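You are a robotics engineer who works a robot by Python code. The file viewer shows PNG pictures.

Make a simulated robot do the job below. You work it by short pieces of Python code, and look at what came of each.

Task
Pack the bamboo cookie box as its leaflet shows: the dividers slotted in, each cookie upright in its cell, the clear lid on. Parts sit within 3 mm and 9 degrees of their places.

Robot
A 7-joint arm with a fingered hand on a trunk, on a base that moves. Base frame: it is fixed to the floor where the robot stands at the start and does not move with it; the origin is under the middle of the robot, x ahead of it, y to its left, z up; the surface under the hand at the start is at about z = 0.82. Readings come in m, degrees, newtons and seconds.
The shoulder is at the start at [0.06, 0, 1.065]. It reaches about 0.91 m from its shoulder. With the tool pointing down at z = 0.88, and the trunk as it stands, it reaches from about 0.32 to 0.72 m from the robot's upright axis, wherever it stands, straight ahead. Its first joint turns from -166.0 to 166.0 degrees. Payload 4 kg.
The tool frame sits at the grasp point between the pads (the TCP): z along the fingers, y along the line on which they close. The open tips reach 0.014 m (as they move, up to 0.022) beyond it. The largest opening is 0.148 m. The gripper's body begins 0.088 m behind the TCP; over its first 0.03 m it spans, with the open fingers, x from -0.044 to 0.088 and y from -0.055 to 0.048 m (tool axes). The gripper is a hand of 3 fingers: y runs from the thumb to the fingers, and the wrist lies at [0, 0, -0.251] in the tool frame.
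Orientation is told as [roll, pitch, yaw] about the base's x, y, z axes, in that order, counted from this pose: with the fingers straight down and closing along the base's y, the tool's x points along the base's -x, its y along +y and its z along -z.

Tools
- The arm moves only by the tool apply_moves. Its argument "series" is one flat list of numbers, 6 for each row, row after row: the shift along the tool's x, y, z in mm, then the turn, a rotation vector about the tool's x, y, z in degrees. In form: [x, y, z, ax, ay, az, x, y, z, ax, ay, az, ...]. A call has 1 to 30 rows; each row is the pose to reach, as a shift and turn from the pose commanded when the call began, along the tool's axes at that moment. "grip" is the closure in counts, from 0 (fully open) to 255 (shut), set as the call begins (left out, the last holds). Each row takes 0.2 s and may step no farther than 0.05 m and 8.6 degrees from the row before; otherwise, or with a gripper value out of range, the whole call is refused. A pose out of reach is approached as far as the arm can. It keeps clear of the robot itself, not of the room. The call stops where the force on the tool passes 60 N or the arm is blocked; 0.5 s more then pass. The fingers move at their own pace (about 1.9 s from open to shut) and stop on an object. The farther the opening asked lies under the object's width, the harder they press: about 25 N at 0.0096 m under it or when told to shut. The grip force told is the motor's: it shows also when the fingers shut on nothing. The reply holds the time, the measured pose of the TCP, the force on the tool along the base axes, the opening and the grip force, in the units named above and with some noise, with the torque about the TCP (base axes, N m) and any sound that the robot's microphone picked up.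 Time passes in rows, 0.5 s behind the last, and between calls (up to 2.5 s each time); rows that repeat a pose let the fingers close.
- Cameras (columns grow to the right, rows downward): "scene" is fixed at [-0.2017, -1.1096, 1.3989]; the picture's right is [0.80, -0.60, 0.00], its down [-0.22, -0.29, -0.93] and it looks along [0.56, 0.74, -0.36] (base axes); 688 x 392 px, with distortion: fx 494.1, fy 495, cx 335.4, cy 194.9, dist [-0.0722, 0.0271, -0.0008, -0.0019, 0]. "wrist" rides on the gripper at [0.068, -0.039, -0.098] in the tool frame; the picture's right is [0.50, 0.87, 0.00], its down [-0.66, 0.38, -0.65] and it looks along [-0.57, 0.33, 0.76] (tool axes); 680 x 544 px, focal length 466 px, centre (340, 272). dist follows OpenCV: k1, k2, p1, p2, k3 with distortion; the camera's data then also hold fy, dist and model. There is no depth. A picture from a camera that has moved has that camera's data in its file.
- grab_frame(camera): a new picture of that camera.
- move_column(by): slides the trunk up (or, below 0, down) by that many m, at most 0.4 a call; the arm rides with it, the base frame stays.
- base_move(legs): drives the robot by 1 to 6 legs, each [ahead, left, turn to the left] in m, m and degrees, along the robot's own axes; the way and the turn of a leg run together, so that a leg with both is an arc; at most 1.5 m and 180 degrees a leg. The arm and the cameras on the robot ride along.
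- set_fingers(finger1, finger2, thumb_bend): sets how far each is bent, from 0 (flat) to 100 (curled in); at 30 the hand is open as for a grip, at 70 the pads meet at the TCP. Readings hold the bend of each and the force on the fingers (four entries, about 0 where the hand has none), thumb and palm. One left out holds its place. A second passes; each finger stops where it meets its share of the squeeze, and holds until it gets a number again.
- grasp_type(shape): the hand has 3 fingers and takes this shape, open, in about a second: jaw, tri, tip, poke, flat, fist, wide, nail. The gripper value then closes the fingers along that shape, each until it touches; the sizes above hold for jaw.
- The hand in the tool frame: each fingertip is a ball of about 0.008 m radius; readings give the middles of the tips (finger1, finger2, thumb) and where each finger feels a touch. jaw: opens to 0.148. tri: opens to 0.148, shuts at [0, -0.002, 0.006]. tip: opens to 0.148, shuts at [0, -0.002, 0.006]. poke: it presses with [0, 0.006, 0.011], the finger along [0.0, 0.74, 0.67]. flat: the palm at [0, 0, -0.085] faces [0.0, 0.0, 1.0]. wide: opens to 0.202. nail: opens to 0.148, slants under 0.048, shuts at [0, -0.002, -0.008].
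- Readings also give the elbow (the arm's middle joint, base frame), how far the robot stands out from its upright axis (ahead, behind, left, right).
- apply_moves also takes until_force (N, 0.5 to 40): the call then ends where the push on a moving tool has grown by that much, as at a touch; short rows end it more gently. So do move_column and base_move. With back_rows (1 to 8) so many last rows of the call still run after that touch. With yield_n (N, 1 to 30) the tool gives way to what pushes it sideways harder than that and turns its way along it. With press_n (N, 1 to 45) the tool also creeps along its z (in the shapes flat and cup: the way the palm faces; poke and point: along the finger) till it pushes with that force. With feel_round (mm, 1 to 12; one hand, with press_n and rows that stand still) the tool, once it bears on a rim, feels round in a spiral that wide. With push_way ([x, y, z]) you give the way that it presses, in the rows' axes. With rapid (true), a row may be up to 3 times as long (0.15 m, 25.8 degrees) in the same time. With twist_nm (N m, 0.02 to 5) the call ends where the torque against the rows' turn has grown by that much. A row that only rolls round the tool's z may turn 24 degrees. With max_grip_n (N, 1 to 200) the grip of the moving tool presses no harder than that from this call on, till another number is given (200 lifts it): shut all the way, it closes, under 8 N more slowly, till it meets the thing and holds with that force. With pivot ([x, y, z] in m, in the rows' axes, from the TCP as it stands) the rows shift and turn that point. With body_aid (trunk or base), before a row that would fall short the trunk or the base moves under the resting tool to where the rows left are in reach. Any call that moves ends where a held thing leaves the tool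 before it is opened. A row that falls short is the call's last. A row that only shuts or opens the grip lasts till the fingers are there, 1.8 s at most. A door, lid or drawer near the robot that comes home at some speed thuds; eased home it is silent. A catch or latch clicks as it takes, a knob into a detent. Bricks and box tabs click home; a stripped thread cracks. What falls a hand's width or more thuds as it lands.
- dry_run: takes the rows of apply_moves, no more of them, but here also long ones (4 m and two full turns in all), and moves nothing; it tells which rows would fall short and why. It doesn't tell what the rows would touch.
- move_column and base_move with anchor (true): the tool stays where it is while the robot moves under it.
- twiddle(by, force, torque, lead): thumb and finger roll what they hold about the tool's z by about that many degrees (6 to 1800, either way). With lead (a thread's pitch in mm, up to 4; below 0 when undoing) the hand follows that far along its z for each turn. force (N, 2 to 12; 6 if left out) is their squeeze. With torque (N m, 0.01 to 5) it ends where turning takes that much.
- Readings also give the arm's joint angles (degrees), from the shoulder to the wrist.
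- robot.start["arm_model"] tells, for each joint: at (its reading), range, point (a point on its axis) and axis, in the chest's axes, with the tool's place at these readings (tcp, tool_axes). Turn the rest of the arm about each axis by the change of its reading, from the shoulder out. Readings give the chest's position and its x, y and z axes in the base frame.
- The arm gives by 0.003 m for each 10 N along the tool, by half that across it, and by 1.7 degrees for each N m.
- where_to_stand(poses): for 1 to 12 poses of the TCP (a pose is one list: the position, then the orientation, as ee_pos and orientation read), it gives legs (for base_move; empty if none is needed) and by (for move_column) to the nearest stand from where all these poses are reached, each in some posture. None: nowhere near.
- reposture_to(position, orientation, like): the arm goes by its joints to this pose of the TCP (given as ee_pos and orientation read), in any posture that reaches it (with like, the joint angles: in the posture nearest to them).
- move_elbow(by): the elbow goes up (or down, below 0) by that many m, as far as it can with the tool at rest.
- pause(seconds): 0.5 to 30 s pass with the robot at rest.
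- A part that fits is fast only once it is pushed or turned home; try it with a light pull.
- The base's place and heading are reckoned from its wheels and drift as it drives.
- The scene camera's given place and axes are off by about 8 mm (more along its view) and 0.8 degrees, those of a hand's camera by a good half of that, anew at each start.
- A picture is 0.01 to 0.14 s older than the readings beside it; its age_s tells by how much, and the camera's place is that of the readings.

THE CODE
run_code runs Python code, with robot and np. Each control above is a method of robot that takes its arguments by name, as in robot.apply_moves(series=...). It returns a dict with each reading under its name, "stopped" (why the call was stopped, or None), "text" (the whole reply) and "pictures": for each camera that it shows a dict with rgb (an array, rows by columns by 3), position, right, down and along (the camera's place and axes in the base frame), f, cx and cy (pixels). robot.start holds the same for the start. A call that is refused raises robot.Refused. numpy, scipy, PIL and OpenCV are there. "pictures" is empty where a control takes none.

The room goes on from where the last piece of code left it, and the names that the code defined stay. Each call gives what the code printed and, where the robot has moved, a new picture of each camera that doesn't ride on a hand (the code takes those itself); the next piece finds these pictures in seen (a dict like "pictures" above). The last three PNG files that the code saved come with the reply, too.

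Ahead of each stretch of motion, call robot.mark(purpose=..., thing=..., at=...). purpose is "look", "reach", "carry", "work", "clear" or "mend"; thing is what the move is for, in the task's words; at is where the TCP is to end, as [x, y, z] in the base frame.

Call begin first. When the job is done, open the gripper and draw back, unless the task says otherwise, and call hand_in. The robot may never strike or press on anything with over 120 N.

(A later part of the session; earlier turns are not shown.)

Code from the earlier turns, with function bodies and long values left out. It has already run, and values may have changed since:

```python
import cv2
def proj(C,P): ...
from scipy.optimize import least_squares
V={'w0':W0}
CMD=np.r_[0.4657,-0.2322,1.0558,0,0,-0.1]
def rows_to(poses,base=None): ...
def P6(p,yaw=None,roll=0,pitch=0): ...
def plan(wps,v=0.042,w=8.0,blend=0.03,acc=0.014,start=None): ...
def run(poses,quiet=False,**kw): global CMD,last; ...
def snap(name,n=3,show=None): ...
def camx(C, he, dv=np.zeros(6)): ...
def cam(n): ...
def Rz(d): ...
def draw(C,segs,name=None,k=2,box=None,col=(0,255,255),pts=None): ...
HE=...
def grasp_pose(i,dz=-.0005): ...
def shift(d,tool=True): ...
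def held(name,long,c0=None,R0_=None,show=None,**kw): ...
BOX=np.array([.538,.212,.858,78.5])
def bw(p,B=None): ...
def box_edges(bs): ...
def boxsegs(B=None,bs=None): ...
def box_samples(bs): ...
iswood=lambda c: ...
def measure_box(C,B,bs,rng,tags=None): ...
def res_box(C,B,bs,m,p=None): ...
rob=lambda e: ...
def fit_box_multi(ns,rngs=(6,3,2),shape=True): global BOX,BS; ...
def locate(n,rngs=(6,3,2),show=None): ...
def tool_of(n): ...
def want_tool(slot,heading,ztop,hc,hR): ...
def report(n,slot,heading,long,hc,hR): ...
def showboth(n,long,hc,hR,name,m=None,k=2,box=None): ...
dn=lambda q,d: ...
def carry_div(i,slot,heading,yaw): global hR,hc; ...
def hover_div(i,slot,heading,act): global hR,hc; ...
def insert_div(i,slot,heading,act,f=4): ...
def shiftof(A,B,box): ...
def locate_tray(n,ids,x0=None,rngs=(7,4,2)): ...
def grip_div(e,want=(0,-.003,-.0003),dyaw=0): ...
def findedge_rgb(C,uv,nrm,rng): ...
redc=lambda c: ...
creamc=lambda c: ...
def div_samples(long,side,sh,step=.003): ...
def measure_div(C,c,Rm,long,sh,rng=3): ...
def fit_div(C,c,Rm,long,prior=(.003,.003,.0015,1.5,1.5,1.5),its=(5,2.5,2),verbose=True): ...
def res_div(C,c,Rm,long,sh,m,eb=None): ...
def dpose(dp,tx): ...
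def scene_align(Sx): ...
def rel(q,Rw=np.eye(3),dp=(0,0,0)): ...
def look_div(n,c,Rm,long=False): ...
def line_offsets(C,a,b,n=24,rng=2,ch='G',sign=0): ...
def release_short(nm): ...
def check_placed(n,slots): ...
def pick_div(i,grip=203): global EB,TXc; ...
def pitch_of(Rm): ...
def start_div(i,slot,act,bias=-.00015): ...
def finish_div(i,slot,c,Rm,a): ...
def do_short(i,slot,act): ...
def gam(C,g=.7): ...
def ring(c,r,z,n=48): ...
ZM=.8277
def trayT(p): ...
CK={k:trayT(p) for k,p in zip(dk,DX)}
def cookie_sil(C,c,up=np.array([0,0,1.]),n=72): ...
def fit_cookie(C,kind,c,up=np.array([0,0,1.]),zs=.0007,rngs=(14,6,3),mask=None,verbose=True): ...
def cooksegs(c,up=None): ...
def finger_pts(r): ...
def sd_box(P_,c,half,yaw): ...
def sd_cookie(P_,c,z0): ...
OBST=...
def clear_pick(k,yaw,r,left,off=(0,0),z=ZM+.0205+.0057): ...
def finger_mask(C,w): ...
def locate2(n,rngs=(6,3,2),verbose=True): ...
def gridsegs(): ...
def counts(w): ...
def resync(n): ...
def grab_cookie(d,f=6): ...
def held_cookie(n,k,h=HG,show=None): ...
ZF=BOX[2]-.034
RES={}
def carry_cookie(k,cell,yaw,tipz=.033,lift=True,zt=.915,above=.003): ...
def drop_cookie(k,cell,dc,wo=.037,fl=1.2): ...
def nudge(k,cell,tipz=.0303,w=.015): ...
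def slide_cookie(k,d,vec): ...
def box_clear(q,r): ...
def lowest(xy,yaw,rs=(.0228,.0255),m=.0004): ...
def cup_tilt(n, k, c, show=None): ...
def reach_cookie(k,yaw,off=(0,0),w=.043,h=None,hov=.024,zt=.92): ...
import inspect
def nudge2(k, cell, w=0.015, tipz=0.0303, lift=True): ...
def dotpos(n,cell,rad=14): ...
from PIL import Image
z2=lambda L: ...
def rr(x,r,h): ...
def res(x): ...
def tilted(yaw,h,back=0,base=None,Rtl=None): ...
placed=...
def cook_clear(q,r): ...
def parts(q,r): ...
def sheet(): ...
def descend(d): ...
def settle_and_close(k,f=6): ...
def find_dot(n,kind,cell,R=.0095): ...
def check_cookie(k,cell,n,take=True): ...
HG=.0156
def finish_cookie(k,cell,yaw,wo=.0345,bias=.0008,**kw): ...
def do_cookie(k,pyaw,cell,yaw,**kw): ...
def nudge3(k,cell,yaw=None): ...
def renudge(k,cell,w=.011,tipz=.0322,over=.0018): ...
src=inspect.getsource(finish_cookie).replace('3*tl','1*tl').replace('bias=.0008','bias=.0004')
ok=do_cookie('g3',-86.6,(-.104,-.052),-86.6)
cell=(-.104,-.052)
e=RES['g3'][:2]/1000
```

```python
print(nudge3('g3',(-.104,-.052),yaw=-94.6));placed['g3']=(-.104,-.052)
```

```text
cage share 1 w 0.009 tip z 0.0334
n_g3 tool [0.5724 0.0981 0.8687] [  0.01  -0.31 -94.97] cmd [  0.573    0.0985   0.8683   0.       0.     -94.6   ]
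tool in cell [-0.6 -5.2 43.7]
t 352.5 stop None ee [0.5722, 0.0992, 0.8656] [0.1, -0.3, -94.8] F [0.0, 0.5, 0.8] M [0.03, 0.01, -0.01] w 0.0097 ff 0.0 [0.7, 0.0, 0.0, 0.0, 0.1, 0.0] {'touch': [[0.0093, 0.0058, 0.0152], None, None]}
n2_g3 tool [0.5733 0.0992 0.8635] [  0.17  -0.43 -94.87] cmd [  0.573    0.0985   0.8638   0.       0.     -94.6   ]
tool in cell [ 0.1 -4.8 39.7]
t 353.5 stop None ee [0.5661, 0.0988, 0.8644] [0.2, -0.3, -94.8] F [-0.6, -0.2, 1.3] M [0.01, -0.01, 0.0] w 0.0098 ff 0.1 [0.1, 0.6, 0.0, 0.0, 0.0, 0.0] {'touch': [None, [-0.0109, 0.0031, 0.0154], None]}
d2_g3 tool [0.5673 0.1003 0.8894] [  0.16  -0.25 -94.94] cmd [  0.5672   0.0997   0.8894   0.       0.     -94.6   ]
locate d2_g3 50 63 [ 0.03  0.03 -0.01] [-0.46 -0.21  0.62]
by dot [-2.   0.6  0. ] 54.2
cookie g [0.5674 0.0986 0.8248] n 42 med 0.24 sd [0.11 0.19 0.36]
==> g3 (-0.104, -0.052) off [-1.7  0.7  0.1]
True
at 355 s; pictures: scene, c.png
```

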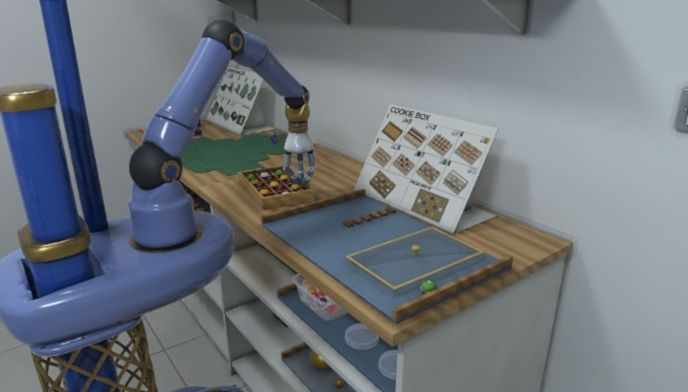

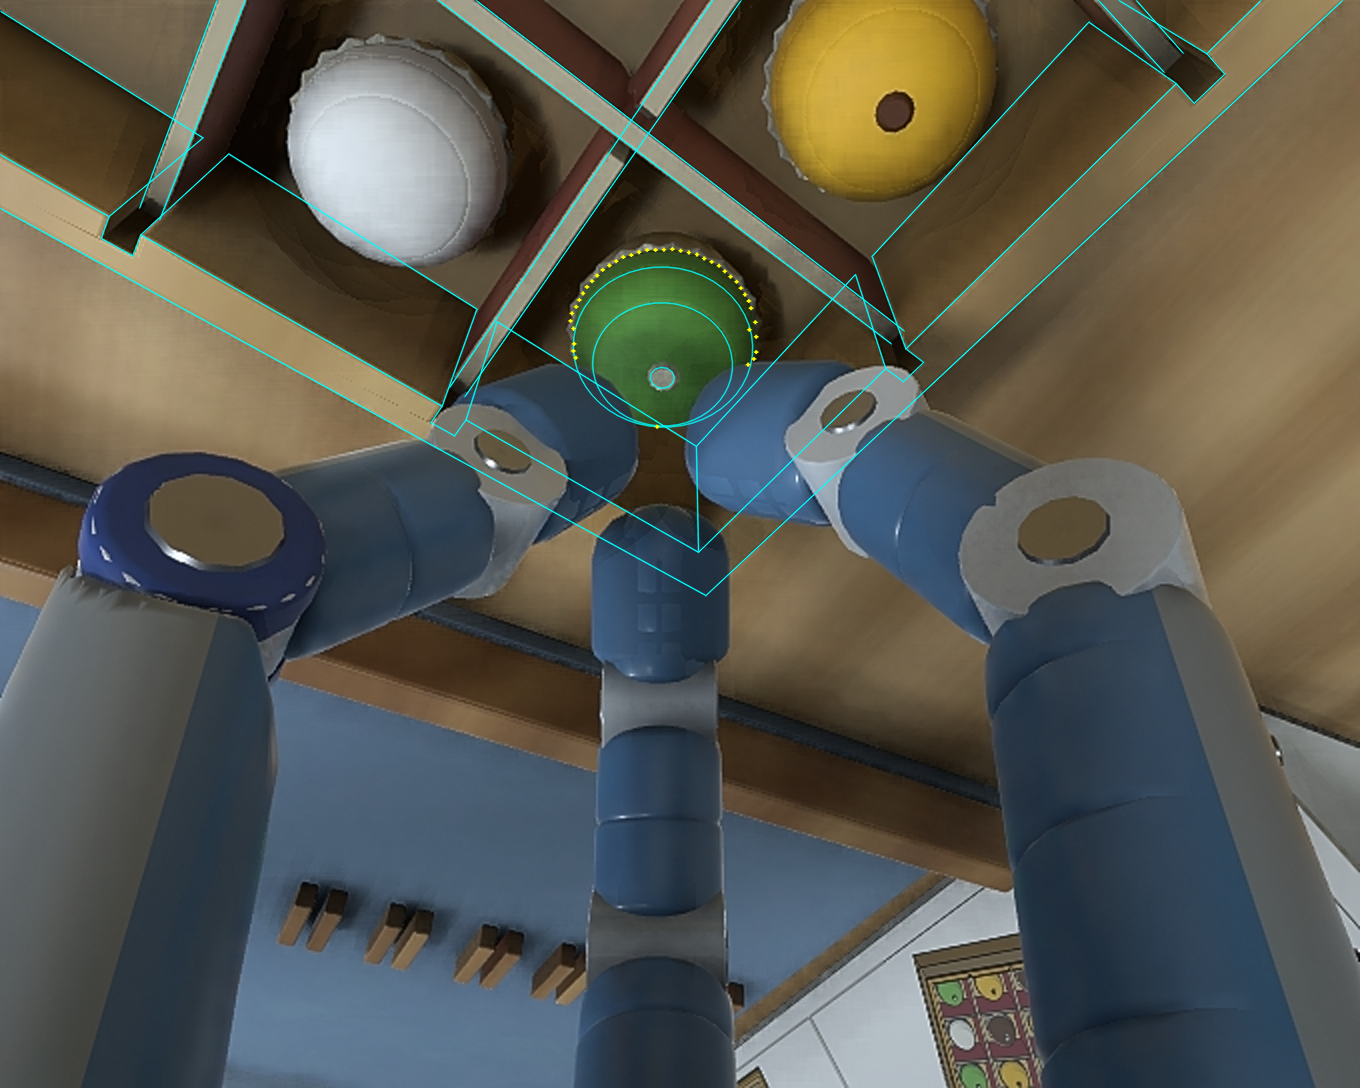

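```python
OBST['lid']=(np.array([.5487,-.4096,.838]),[.14,.0875,.010],-2.2)
g0=np.array([.4735,-.5265]);out=[]
for x in np.arange(.42,.375,-.005):
    best=(-1,)
    for y in np.arange(-.524,-.503,.001):
        for yaw in range(-80,-30,5):
            CK['g4']=np.array([x,y]);cl=clear_pick('g4',yaw,.028,['g4'],z=ZM+HG+.0057)
            if cl[0]>best[0]:best=(round(cl[0],4),cl[1],round(y,3),yaw)
    print(round(x,3),best)
CK['g4']=g0
print([(yaw,clear_pick('g4',yaw,.018,['g4'],z=ZM+.0284+.0057)) for yaw in (-70,-60,-50)])
print(robot.dry_run(series=rows_to([P6([*g0,.88],-58),P6([.39,-.514,.85],-58)]))['text'])
```

```text
0.42 (np.float64(-0.0088), 'railR', np.float64(-0.524), -50)
0.415 (np.float64(-0.0059), 'lid', np.float64(-0.503), -35)
0.41 (np.float64(-0.0009), 'lid', np.float64(-0.503), -35)
0.405 (np.float64(0.0019), 'lid', np.float64(-0.503), -40)
0.4 (np.float64(0.0046), 'lid', np.float64(-0.503), -45)
0.395 (np.float64(0.0071), 'railR', np.float64(-0.503), -50)
0.39 (np.float64(0.0094), 'railR', np.float64(-0.503), -55)
0.385 (np.float64(0.012), 'lid', np.float64(-0.503), -60)
0.38 (np.float64(0.0136), 'railR', np.float64(-0.503), -60)
[(-70, (np.float64(0.0032849161552472167), 'railR')), (-60, (np.float64(0.0047255725583361), 'railR')), (-50, (np.float64(0.0027358922867789705), 'railR'))]
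every row is in reach
fingertips at the last pose, as now bent (base frame): [[0.386, -0.5, 0.846], [0.397, -0.519, 0.847], [0.375, -0.52, 0.846]]
at 355 s; pictures: scene
```

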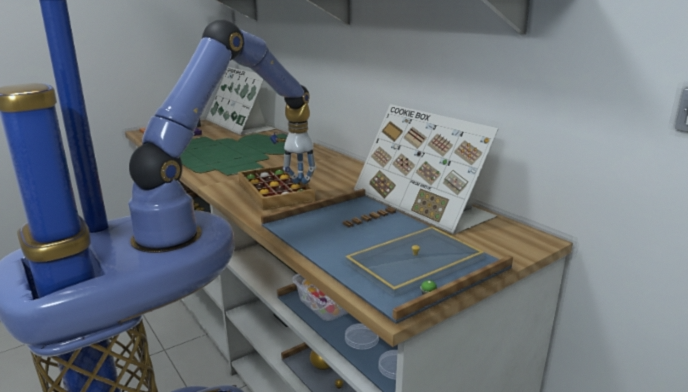

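```python
d,ok=reach_cookie('g4',-58,w=.017,h=.0298,hov=.016);print(d,ok)
```

```text
r_g4 tool [ 0.4698 -0.5252  0.8821] [  0.11  -0.21 -58.47] cmd [  0.4735  -0.5265   0.8792   0.       0.     -58.    ]
cookie g [ 0.4729 -0.5258  0.8283] n 39 med 0.24 sd [0.27 0.2  0.47]
moved by [-0.6  0.7] in tool [-2.   2.2 53.8]
[ 0.0031143  -0.00065948 -0.01868376] True
at 359 s; pictures: scene, a.png
```

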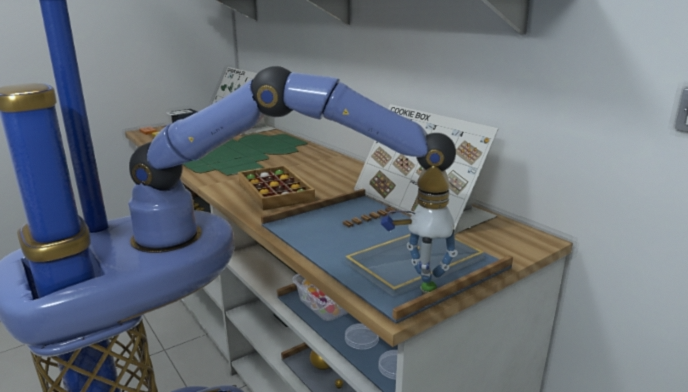

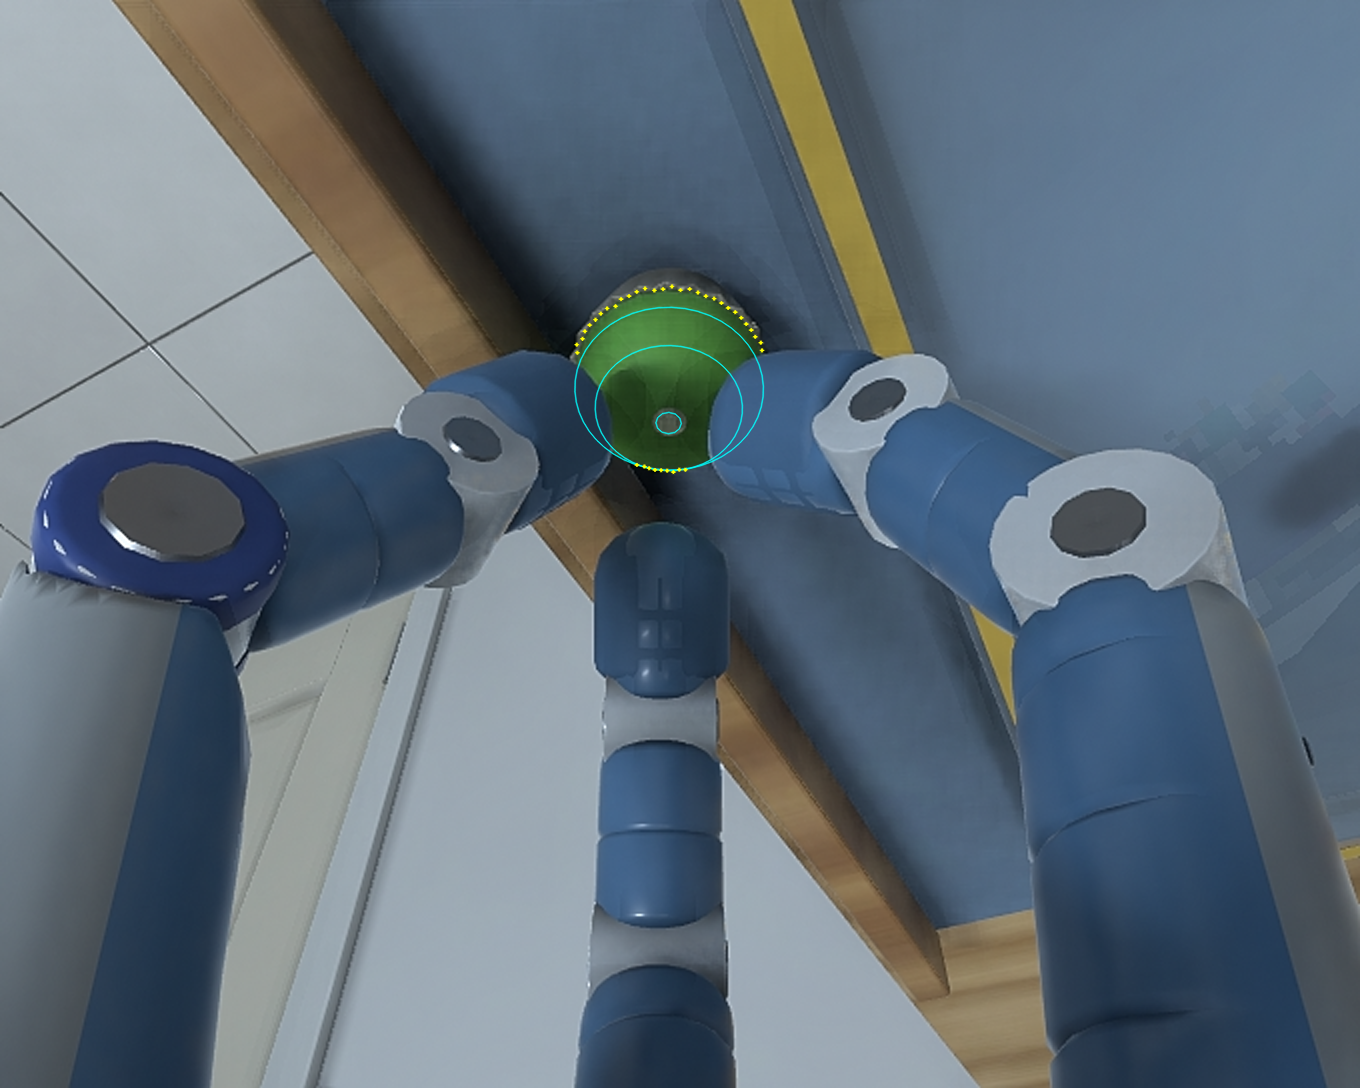

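```python
q=shift(d,False);q1=CMD.copy();q1[:2]=q[:2];q1[2]-=.004
run([q1,q+[0,0,.008,0,0,0],q+[0,0,.003,0,0,0]],quiet=True,max_grip_n=6)
run([q+[0,0,z,0,0,0] for z in(.0015,0)],until_force=1.5)
snap('s_g4',2);c,med=held_cookie('s_g4','g4',h=.0298);p,Rt=tool_of('s_g4');print(p+Rt@c)
if med<.8 and np.abs(c[:2]).max()<.003 and c[2]<.038:
    cw=p+Rt@c;off=CMD[:2]-cw[:2];z=CMD[2]
    W=[P6([*(np.array(t)+off),z]) for t in ((.412,-.519),(.3845,-.5095))]
    robot.mark(purpose='work',thing='green cookie',at=[float(x) for x in W[-1][:3]])
    run(plan(W,v=.007,acc=.003,blend=.015))
    snap('s2_g4',2);c,med=held_cookie('s2_g4','g4',h=.0298);p,Rt=tool_of('s2_g4');print(p+Rt@c);draw(cam('s2_g4'),cooksegs(p+Rt@c),'a.png',2)
```

```text
t 361.1 stop stopped in row 2: the force on the tool changed by as much as was asked; the commanded pose now lies on the row's line, as far along as the tool got ee [0.4724, -0.527, 0.8636] [0.2, -0.2, -58.3] F [0.4, 0.1, 1.4] M [-0.02, -0.07, -0.01] w 0.0172 ff 0.0 [1.0, 0.1, 0.0, 0.1, 0.0, 0.0] {'touch': [[0.0115, 0.0058, 0.0121], None, None]}
s_g4 tool [ 0.4727 -0.5275  0.8622] [  0.17  -0.28 -58.5 ] cmd [  0.4724  -0.527    0.8636   0.       0.     -58.    ]
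cookie g [0.0004 0.0004 0.0354] n 21 med 0.25 sd [0.35 0.25 0.61]
[ 0.47300644 -0.52698447  0.82679956]
t 364.6 stop None ee [0.3843, -0.5093, 0.8642] [0.2, -0.3, -58.4] F [0.4, 0.0, 0.7] M [0.0, -0.01, 0.04] w 0.0175 ff 0.1 [0.1, 0.6, 0.0, 0.0, 0.1, 0.0] {'touch': [None, [-0.0116, 0.0046, 0.0124], None]}
s2_g4 tool [ 0.3839 -0.5094  0.8625] [  0.16  -0.24 -58.4 ] cmd [  0.3839  -0.5095   0.8636   0.       0.     -58.    ]
cookie g [-0.001  -0.      0.0354] n 21 med 0.45 sd [0.36 0.24 0.58]
[ 0.38455516 -0.51028069  0.82709166]
at 365 s; pictures: scene, a.png
```

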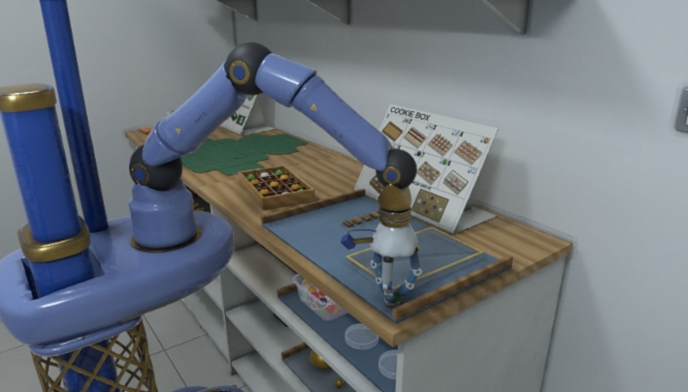

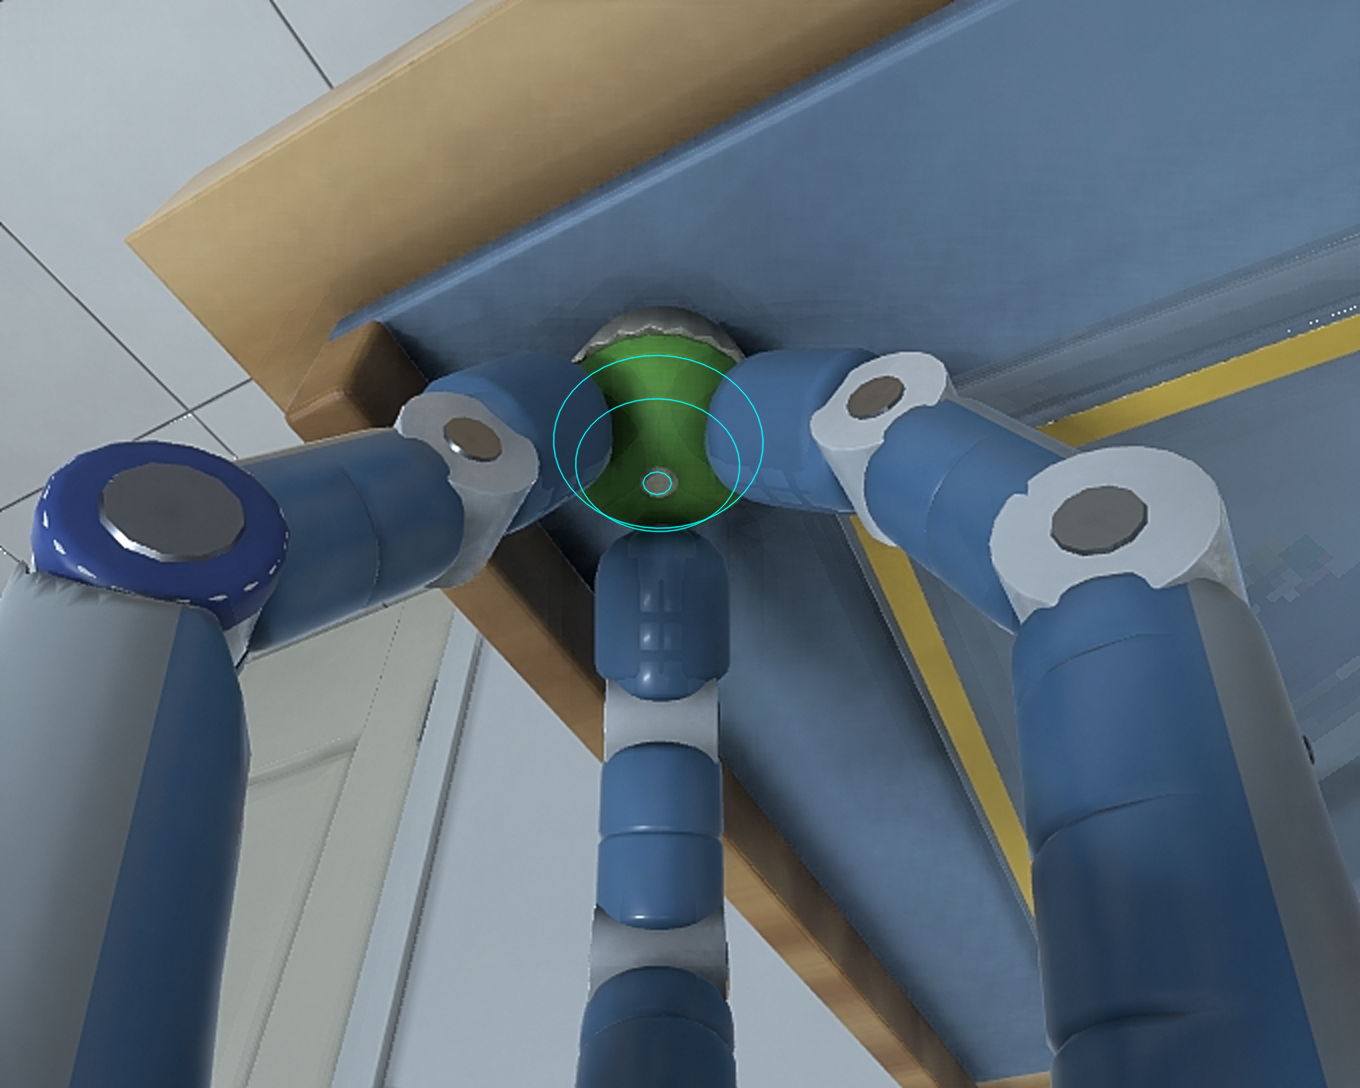

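```python
CK['g4']=np.array([.3846,-.5103]);print(clear_pick('g4',-58,.0285,['g4'],z=ZM+HG+.0057))
q=shift([c[0],c[1],c[2]-HG-.0057]);robot.mark(purpose='reach',thing='green cookie',at=[float(x) for x in q[:3]])
a=CMD.copy();a[:2]=q[:2]
run([a,a+(q-a)*.1,a+(q-a)*.45,a+(q-a)*.85,q],grip=counts(.041),quiet=True)
ok=settle_and_close('g4');print(ok)
if ok: ok=finish_cookie('g4',(-.104,.052),-56.6);print(ok)
```

```text
(np.float64(0.004539590070120093), 'railR')
g_g4 tool [ 0.3842 -0.5111  0.8492] [  0.09  -0.31 -58.4 ] cmd [  0.3844  -0.5103   0.8495   0.       0.     -58.    ]
cookie g [0.0005 0.0006 0.0202] n 52 med 0.25 sd [0.19 0.12 0.24]
t 367.2 stop None ee [0.3847, -0.5089, 0.8495] [0.2, -0.2, -58.3] F [0.0, 0.2, 0.2] M [0.0, 0.02, 0.0] w 0.0289 ff 4.8 [4.0, 4.8, 0.0, 0.0, 4.5, 0.0] {'touch': [[0.0148, 0.008, 0.008], [-0.0146, 0.0078, 0.0067], [0.001, -0.0156, 0.0074]]}
[[0.0206, 0.0101, 0.0057], [-0.0191, 0.0111, 0.0061], [0.0, -0.0227, 0.0055]]
h_g4 tool [ 0.3847 -0.5104  0.8503] [  0.14  -0.33 -58.49] cmd [  0.3846  -0.5096   0.8506   0.       0.     -58.    ]
cookie g [0.0007 0.0004 0.021 ] n 34 med 0.26 sd [0.23 0.14 0.28]
tilt in grip [-0.19 -0.13]
True
c_g4 tool [0.4709 0.1229 0.8707] [  0.02  -0.16 -57.2 ] cmd [  0.467    0.1211   0.8742   0.       0.     -56.6   ]
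locate c_g4 86 101 [-0.04 -0.15 -0.  ] [-0.13 -1.38  0.26]
cookie g [0.0007 0.0005 0.0207] n 29 med 0.27 sd [0.25 0.13 0.33]
w 0.0289 ff [3.9, 4.9, 0.1, 0.0, 4.7, 0.0] over cell [ 2.  -3.6 25.6]
tilt [ 0.19 -0.26] comp [ 0.2 -0.3  0. ] tip z 0.0406
e_g4 tool [0.4655 0.1199 0.8703] [  0.29  -0.12 -57.11] cmd [  0.4665   0.1203   0.8709   0.       0.     -56.6   ]
cookie g [0.0003 0.0008 0.0214] n 31 med 0.2 sd [0.24 0.13 0.3 ]
at release [-0.6 -0.8 24.7] [-1.2, -0.5, 0.6] [1.5, 1.9, 0.0, 0.1, 1.6, 0.0] [0.16 0.08]
t 373.9 stop None ee [0.4658, 0.1203, 0.8704] [0.3, -0.1, -57.1] F [0.3, 0.4, -0.3] M [-0.01, 0.0, 0.0] w 0.0341 ff 0.2 [0.1, 0.0, 0.0, 0.0, 0.9, 0.1] {'touch': [None, None, [-0.005, -0.0293, 0.0118]]}
d_g4 tool [0.4658 0.1203 0.8701] [  0.28  -0.13 -57.12] cmd [  0.4665   0.1203   0.8709   0.       0.     -56.6   ]
locate d_g4 82 115 [-0.05 -0.03 -0.07] [ 0.97 -0.45  0.36]
by dot [-3.8 -3.6  0. ] 61.4
cookie g [0.4694 0.1165 0.825 ] n 56 med 0.21 sd [0.2  0.12 0.28]
==> g4 (-0.104, 0.052) off [-3.7 -3.6  0.2]
fall shift in tool [-4.2 -0.1  0. ]
False
at 374 s; pictures: scene, b.png, c.png
```

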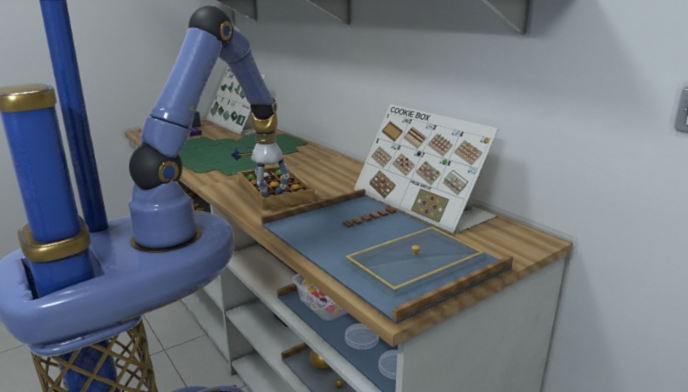

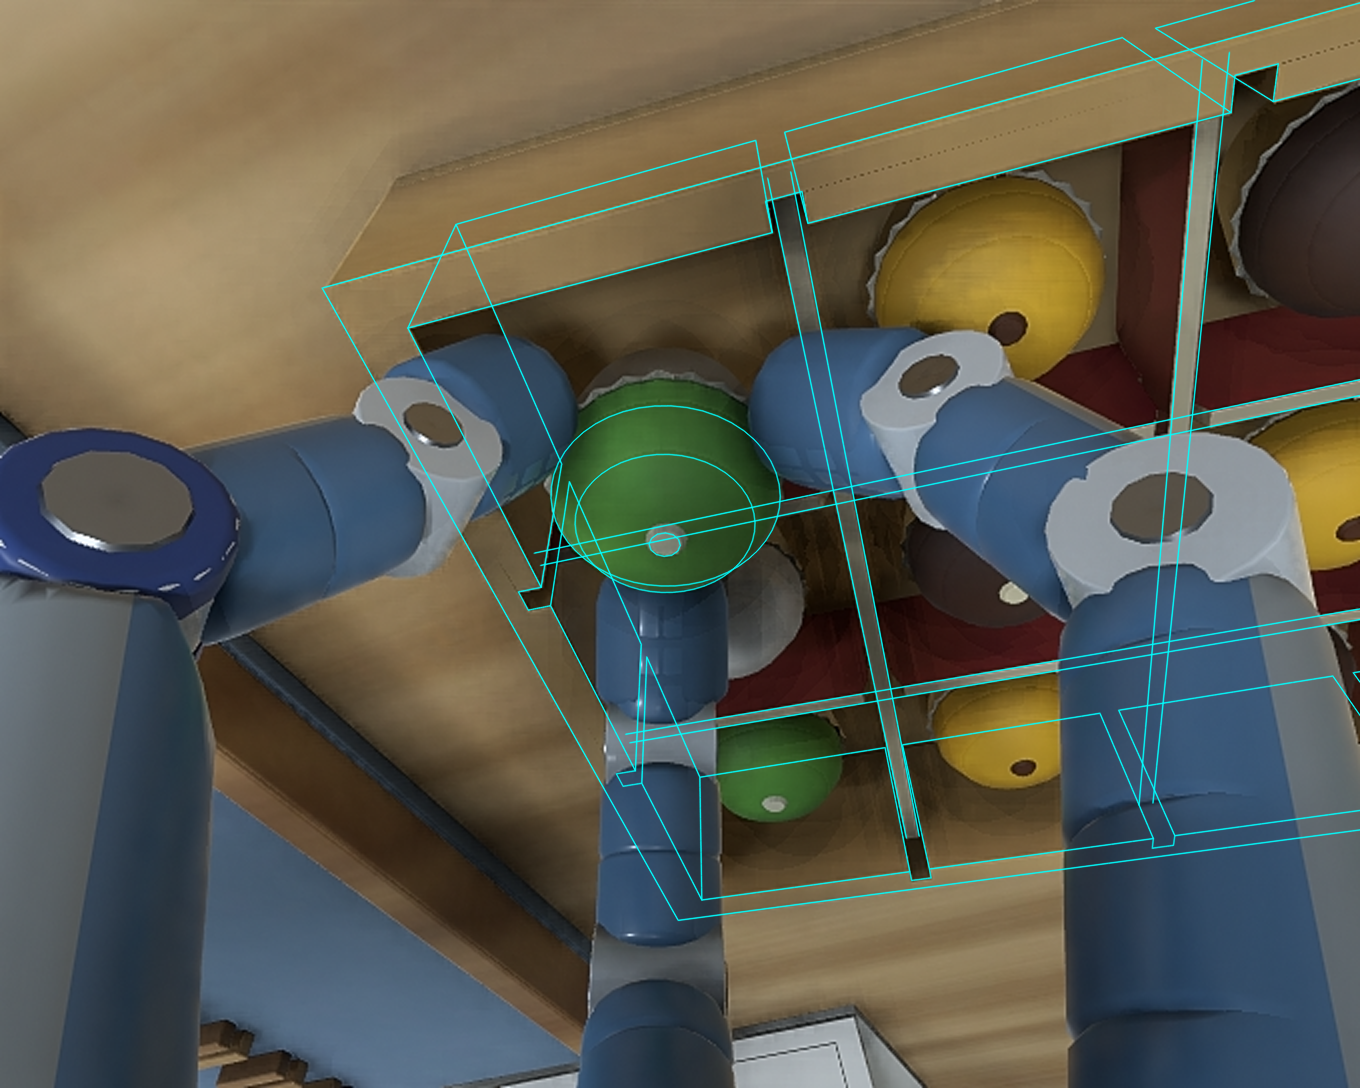

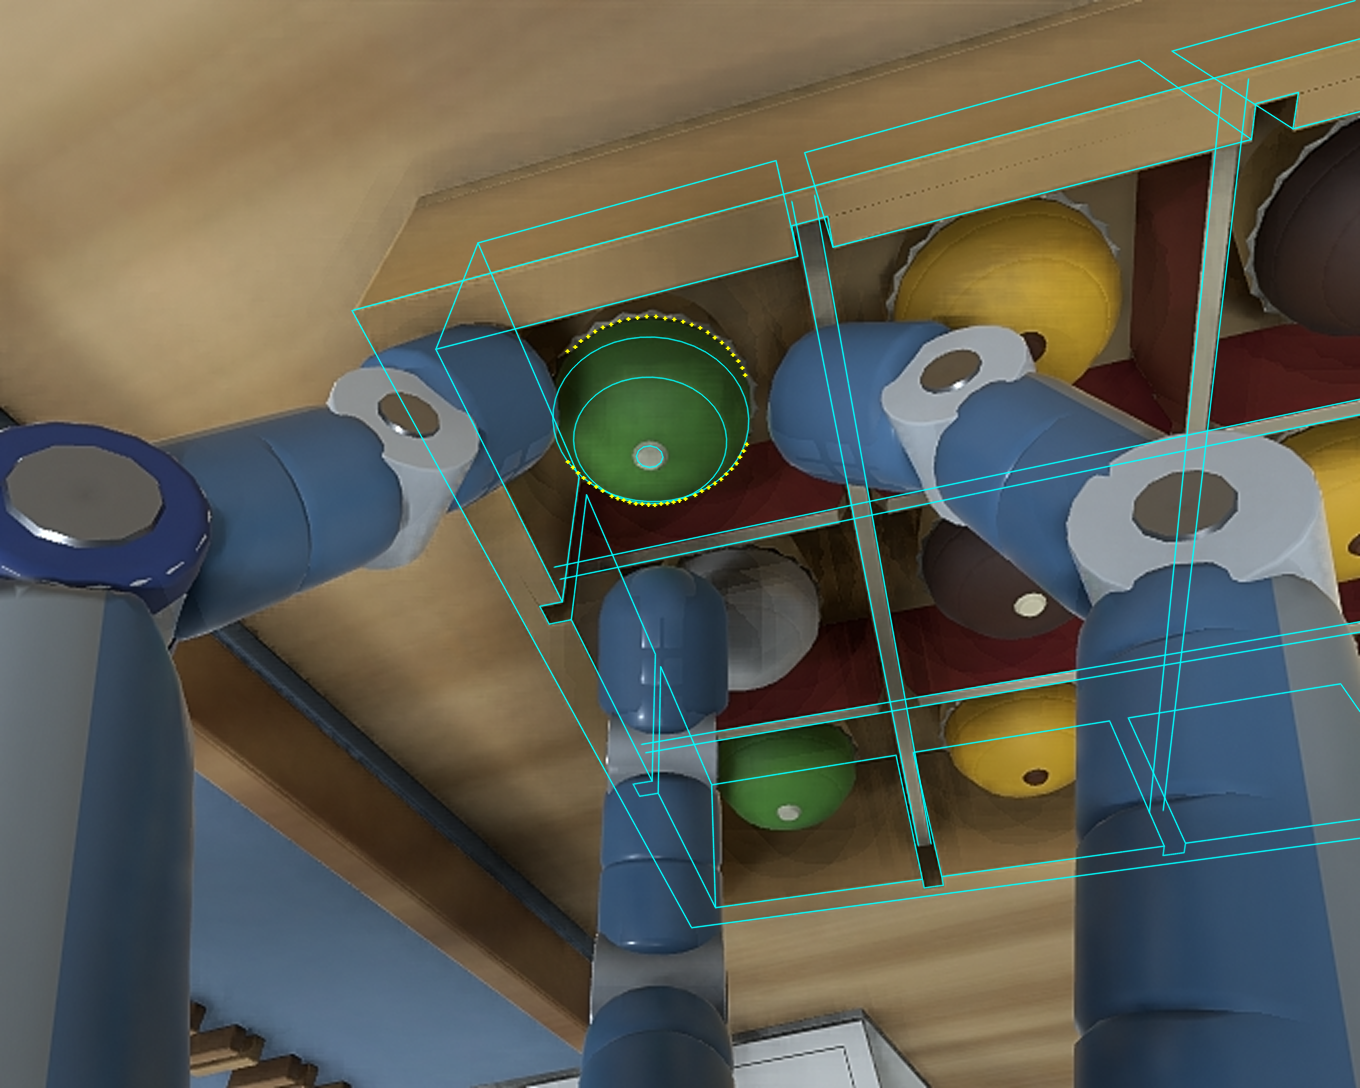

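```python
cell=(-.104,.052);e=RES['g4'][:2]/1000;opts=[]
for yaw in (-56.6,-61.6,-66.6,-71.6):
    cl=[round(box_clear(P6([*bw([cell[0]+e[0]*f,cell[1]+e[1]*f,0])[:2],ZF+.0334+.0057],yaw),.0125)*1000,1) for f in (1,-.25)];print(yaw,cl);opts.append((min(cl),yaw))
yaw=max(opts)[1];print(nudge3('g4',cell,yaw=yaw));placed['g4']=cell
for n in ('d_g4','c_g4','d2_g4'):
    ci,sc=find_dot(n,'g',(-.104,-.052),R=.005);print('g3',n,(Rz(BOX[3]).T@(ci-bw([-.104,-.052,-.034]))*1000).round(1),sc)
```

```text
-56.6 [np.float64(0.2), np.float64(2.3)]
-61.6 [np.float64(1.2), np.float64(1.4)]
-66.6 [np.float64(2.3), np.float64(0.6)]
-71.6 [np.float64(3.3), np.float64(-0.1)]
cage share 1 w 0.011 tip z 0.0325
n_g4 tool [0.4673 0.1166 0.8678] [  0.01  -0.04 -61.88] cmd [  0.4693   0.1164   0.8674   0.       0.     -61.6   ]
tool in cell [-3.9 -3.7 43.4]
t 375.9 stop None ee [0.4686, 0.1173, 0.8642] [0.2, -0.1, -61.6] F [0.0, 1.0, 2.9] M [0.07, 0.01, -0.03] w 0.0099 ff 0.0 [2.4, 0.1, 0.1, 0.0, 0.0, 0.1] {'touch': [[0.0095, 0.0056, 0.0157], None, None]}
n2_g4 tool [0.4682 0.116  0.8645] [  0.08  -0.19 -61.84] cmd [  0.4693   0.1164   0.8629   0.       0.     -61.6   ]
tool in cell [-3.5 -3.5 39.4]
t 377.0 stop None ee [0.465, 0.1226, 0.8616] [0.2, -0.2, -61.7] F [-0.1, -0.2, 1.4] M [-0.04, -0.02, -0.02] w 0.0124 ff 0.0 [0.2, 0.5, 0.0, 0.1, 0.0, 0.0] {'touch': [None, [-0.0108, 0.0048, 0.0162], None]}
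d2_g4 tool [0.4645 0.1216 0.8882] [  0.05  -0.14 -61.84] cmd [  0.4659   0.1216   0.8881   0.       0.     -61.6   ]
locate d2_g4 72 120 [ 0.03 -0.08 -0.02] [ 0.41 -0.1   0.27]
by dot [0.5 1.2 0. ] 77.4
cookie g [0.4656 0.1215 0.8249] n 42 med 0.38 sd [0.17 0.14 0.35]
==> g4 (-0.104, 0.052) off [0.5 1.1 0.2]
True
g3 d_g4 [-1.7  0.5  0. ] 61.465225
g3 c_g4 [-1.8  0.5  0. ] 60.20939
g3 d2_g4 [-1.8  0.7  0. ] 60.79619
at 378 s; pictures: scene, c.png
```

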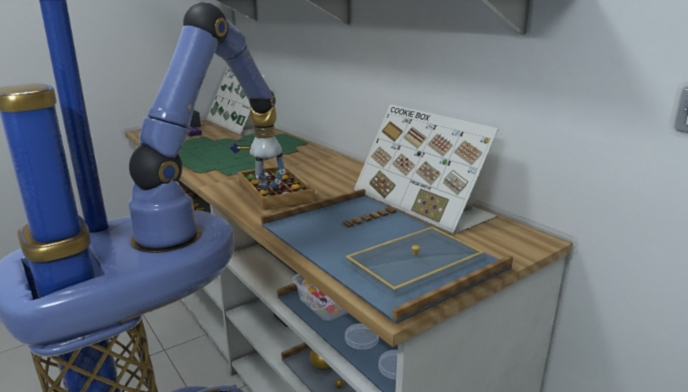

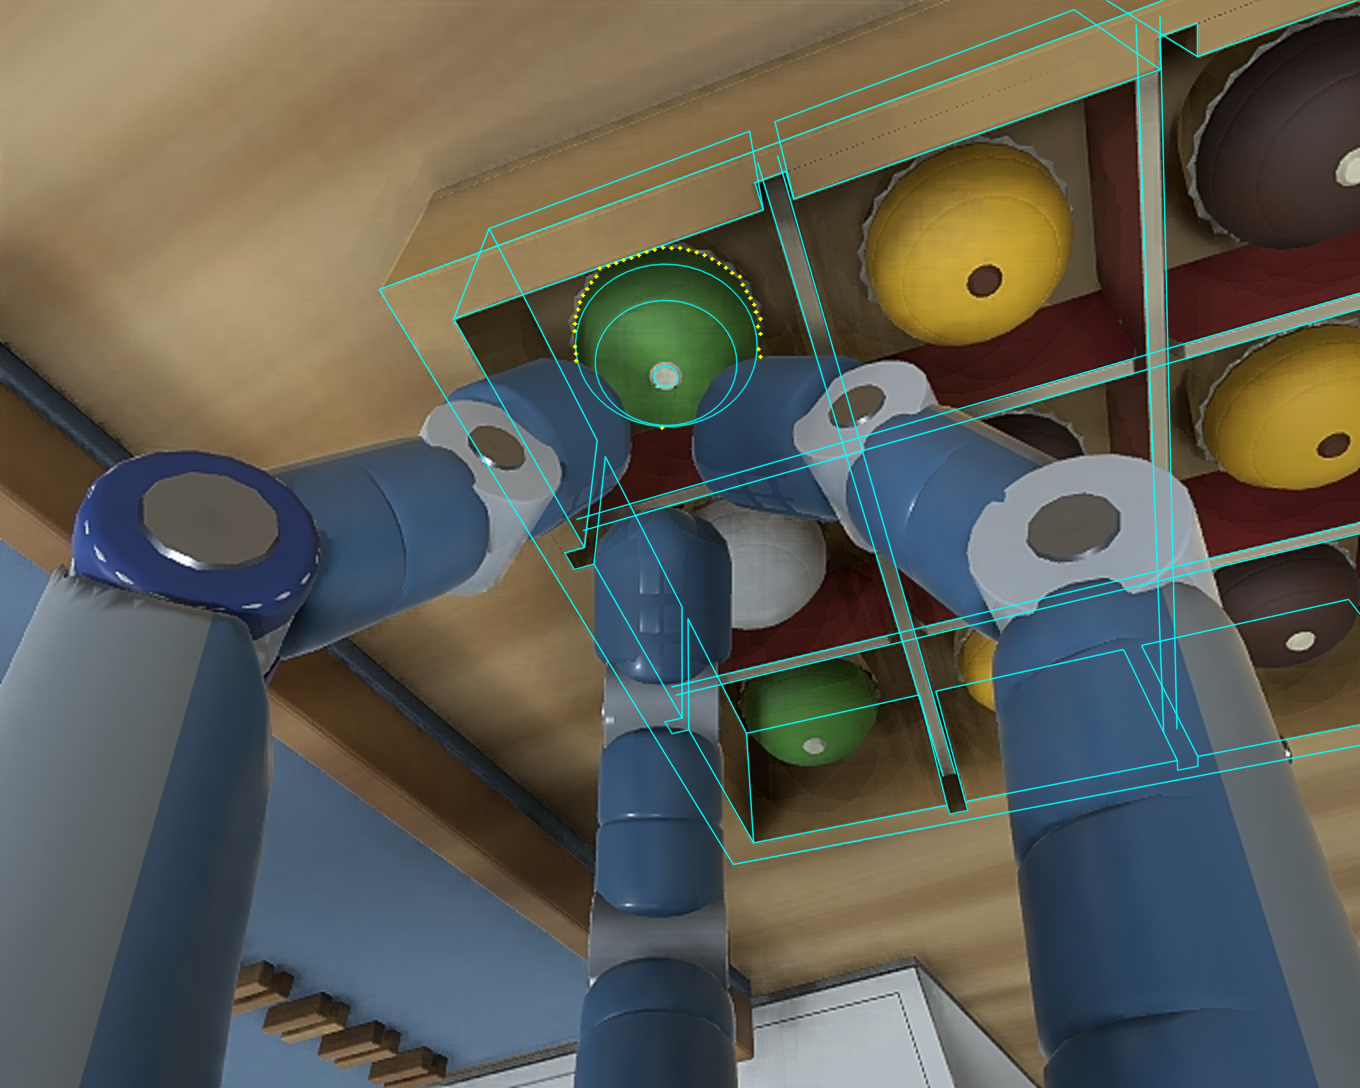

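```python
kn=np.array([.5487,-.4096,.860]);tiles=[]
for n in V:
    try:C=cam(n)
    except Exception: continue
    if 'along' not in C: continue
    dd=(kn-C['position'])@C['along']
    if dd<.03 or dd>.33: continue
    u=proj(C,kn[None])[0]
    if 30<u[0]<650 and 30<u[1]<520:
        try:m=finger_mask(V[n],V[n]['r']['gripper_width'])[int(u[1]),int(u[0])]
        except Exception:m=False
        if not m:print(n,u.round(),round(dd,3));tiles.append((n,u,dd))
ims=[]
for n,u,dd in tiles[:12]:
    h=int(466*.022/dd);im=np.pad(cam(n)['rgb'],((80,80),(80,80),(0,0)))[int(u[1])+80-h:int(u[1])+80+h,int(u[0])+80-h:int(u[0])+80+h]
    im=cv2.resize(im,(400,400),interpolation=cv2.INTER_CUBIC);cv2.putText(im,n,(5,20),0,.7,(255,255,255),2);ims.append(im)
while len(ims)%4:ims.append(np.zeros((400,400,3),np.uint8))
Image.fromarray(np.vstack([np.hstack(ims[i:i+4]) for i in range(0,len(ims),4)])).save('a.png')
```

```text
w3 [144. 459.] 0.311
g3 [133. 506.] 0.289
r_y5 [133. 514.] 0.268
r_w1 [563. 517.] 0.269
r_w2 [164. 474.] 0.234
at 378 s; pictures: a.png
```

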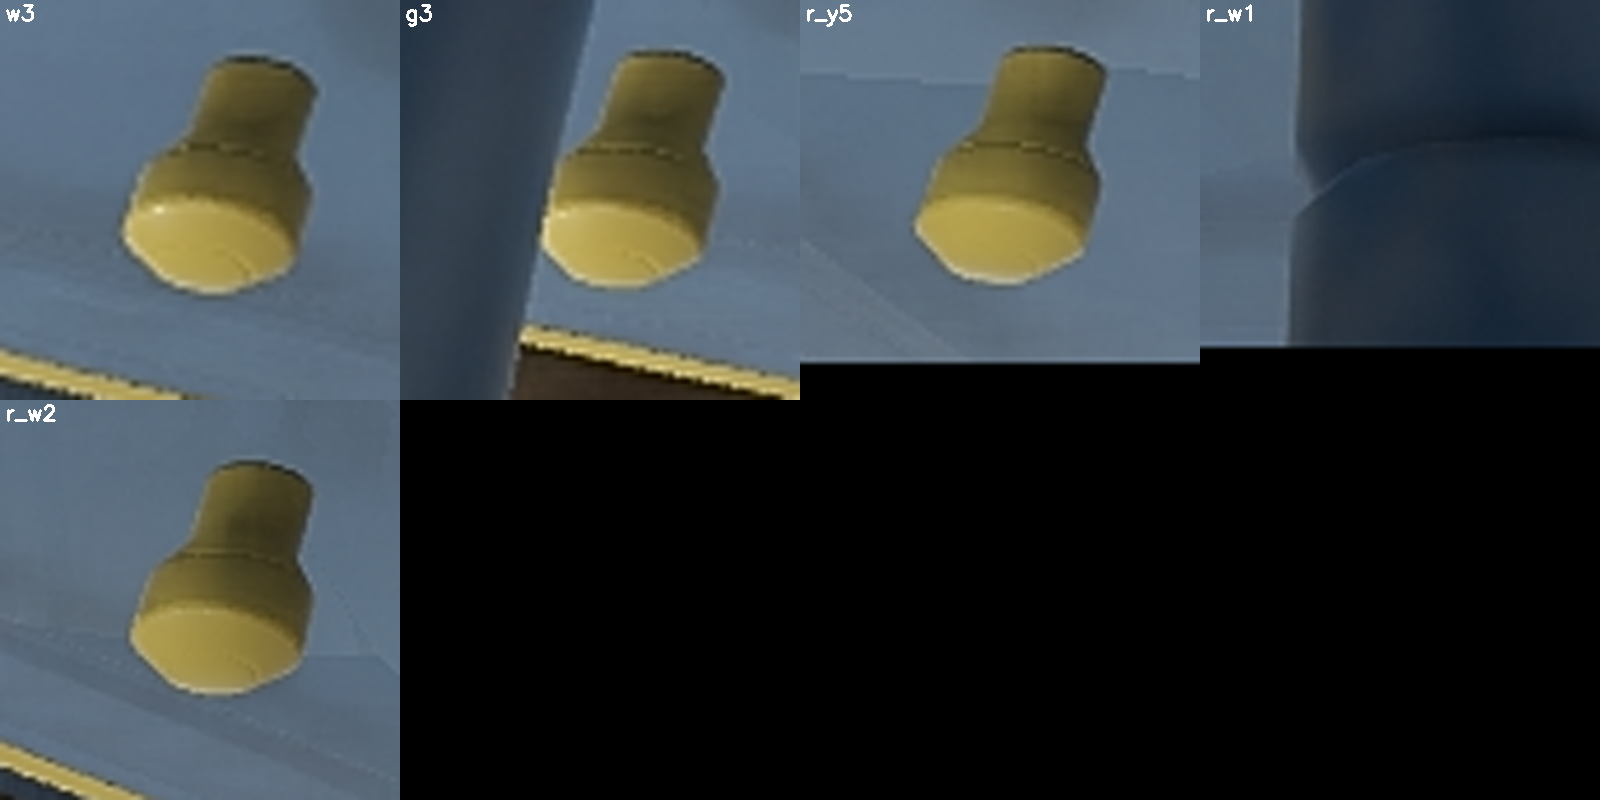

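```python
LID=np.array([.5487,-.4096,.8475,-2.2]);LS=np.array([.138,.086,.006])
def lidsegs(L=None,S=None,Rl=None):
    L=LID if L is None else L;S=LS if S is None else S;Rl=Rz(L[3]) if Rl is None else Rl;o=[]
    for m in (0,S[2]):
        p=[L[:3]+Rl@np.array([a*(S[0]-m),b*(S[1]-m),0]) for a,b in((1,1),(-1,1),(-1,-1),(1,-1))];o+=list(zip(p,p[1:]+p[:1]))
    return o
ims=[draw(cam(n),lidsegs(),None,1) for n in ('r_w2','r_b3','r_g3','r_b4','r_g4','r_y5')]
Image.fromarray(np.vstack([np.hstack(ims[:3]),np.hstack(ims[3:])])).save('a.png')
```

```text
at 378 s; pictures: none, as the robot has not moved
```

```python
isY=lambda c:(c[...,0]>c[...,2]*1.55)&(c[...,1]>c[...,2]*1.4)&(c[...,1]>c[...,0]*.75)&(c[...,0]>70)
def lid_samples(step=.003):
    o=[]
    for ax in (0,1):
        for sg in (-1,1):
            for inner in (0,1):
                for s in np.arange(-1,1.001,step/(.138 if ax==1 else .086)): o.append((ax,sg,inner,s*.9))
    return np.array(o)
LSM=lid_samples()
def lid_pts(S,sm):
    ax=sm[:,0].astype(int);i=np.arange(len(sm));P_=np.zeros((len(sm),3));N=P_.copy()
    P_[i,ax]=sm[:,1]*(S[ax]-sm[:,2]*S[2]);P_[i,1-ax]=sm[:,3]*S[1-ax];N[i,ax]=sm[:,1]*(2*sm[:,2]-1)   # N points into the yellow
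    return P_,N
def measure_lid(C,c,Rl,S,rng,mask=None):
    P_,N=lid_pts(S,LSM);W=c+P_@Rl.T;uv=proj(C,W);T=np.cross(N,[0,0,1]);tg=proj(C,W+T@Rl.T*.001)-uv;ui=proj(C,W+N@Rl.T*.001)-uv
    ok=(uv[:,0]>5)&(uv[:,0]<674)&(uv[:,1]>5)&(uv[:,1]<538)
    n=np.stack([-tg[:,1],tg[:,0]],1)/(np.linalg.norm(tg,axis=1)[:,None]+1e-9);n*=np.sign((n*ui).sum(1))[:,None];wd=(n*ui).sum(1)*S[2]*1000;ok&=wd>3.5
    idx=np.where(ok)[0]
    if len(idx)==0:return idx,np.zeros((0,2)),np.zeros((0,2))
    uv,n=uv[idx],n[idx];t,prof=findedge_rgb(C,uv,n,rng);y=(prof[...,0]+prof[...,1])/2-prof[...,2]
    g=y[:,6:]-y[:,:-6];tt_=t[3:-3];k=np.arange(3,len(t)-3)
    good=isY(prof[:,np.clip(k+7,0,len(t)-1)])&~isY(prof[:,np.clip(k-7,0,len(t)-1)])&(np.abs(tt_)<=rng)[None]
    gs=g*good;i=gs.argmax(1);i=np.clip(i,1,len(tt_)-2);r_=np.arange(len(i));a,b,c_=g[r_,i-1],g[r_,i],g[r_,i+1];sub=np.clip((a-c_)/(2*(a-2*b+c_)-1e-9),-.5,.5)
    q=uv+n*(tt_[i]+sub*.25)[:,None];ok=(gs.max(1)>12)&(q[:,0]>3)&(q[:,0]<676)&(q[:,1]>3)&(q[:,1]<540)
    if mask is not None: ok&=~mask[np.clip(q[:,1],0,543).astype(int),np.clip(q[:,0],0,679).astype(int)]
    return idx[ok],q[ok],n[ok]
def res_lid(C,c,Rl,S,m):
    idx,q,n=m;P_,_=lid_pts(S,LSM[idx]);return ((proj(C,c+P_@Rl.T)-q)*n).sum(1)
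views=['r_w2','g_w2','r_b3','g_b3','r_g3','g_g3','r_b4','g_b4','r_g4','s_g4','s2_g4','g_g4','r_b2']
x=np.r_[LID,LS,np.zeros(6*len(views))];pr=np.r_[np.radians([.08,.08,.15]),.0012,.0012,.0008]
for rng in (14,6,3):
    ms=[measure_lid(camx(V[n],HE,x[7+6*i:13+6*i]),x[:3],Rz(x[3]),x[4:7],rng,finger_mask(V[n],V[n]['r']['gripper_width'])) for i,n in enumerate(views)]
    def f(x): return np.concatenate([rob(res_lid(camx(V[n],HE,x[7+6*i:13+6*i]),x[:3],Rz(x[3]),x[4:7],ms[i])/.7) for i,n in enumerate(views) if len(ms[i][0])]+[x[7:]/np.tile(pr,len(views))])
    s=least_squares(f,x,x_scale=np.r_[.001,.001,.001,.1,.001,.001,.001,np.tile(pr,len(views))]);x=s.x
    print(x[:7].round(5),[len(m[0]) for m in ms],np.median(np.abs(s.fun)))
print(np.sqrt(np.diag(np.linalg.inv(s.jac.T@s.jac)))[:7]*1000)
LID=x[:4].copy();LS=x[4:7].copy();DL={n:x[7+6*i:13+6*i] for i,n in enumerate(views)}
ims=[draw(camx(V[n],HE,DL[n]),lidsegs(),None,1,pts=ms[views.index(n)][1]) for n in ('r_w2','r_b3','r_b4','r_g4')]
Image.fromarray(np.vstack([np.hstack(ims[:2]),np.hstack(ims[2:])])).save('b.png')
```

```text
[ 0.55119 -0.41055  0.84514 -2.82303  0.13909  0.08681  0.00606] [209, 122, 103, 80, 172, 142, 208, 149, 53, 39, 114, 137, 4] 0.08118835167918287
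[ 0.55119 -0.41053  0.84516 -2.81258  0.13913  0.08678  0.00605] [215, 125, 107, 85, 173, 150, 210, 154, 50, 39, 114, 134, 5] 0.07696880746938355
[ 0.55118 -0.41053  0.84517 -2.81093  0.13913  0.08678  0.00605] [216, 125, 107, 85, 171, 150, 208, 150, 50, 39, 111, 131, 5] 0.07388592294916235
[ 0.54936217  0.40314894  0.42208899 46.47813163  0.43038893  0.21919509  0.02733312]
at 378 s; pictures: b.png
```

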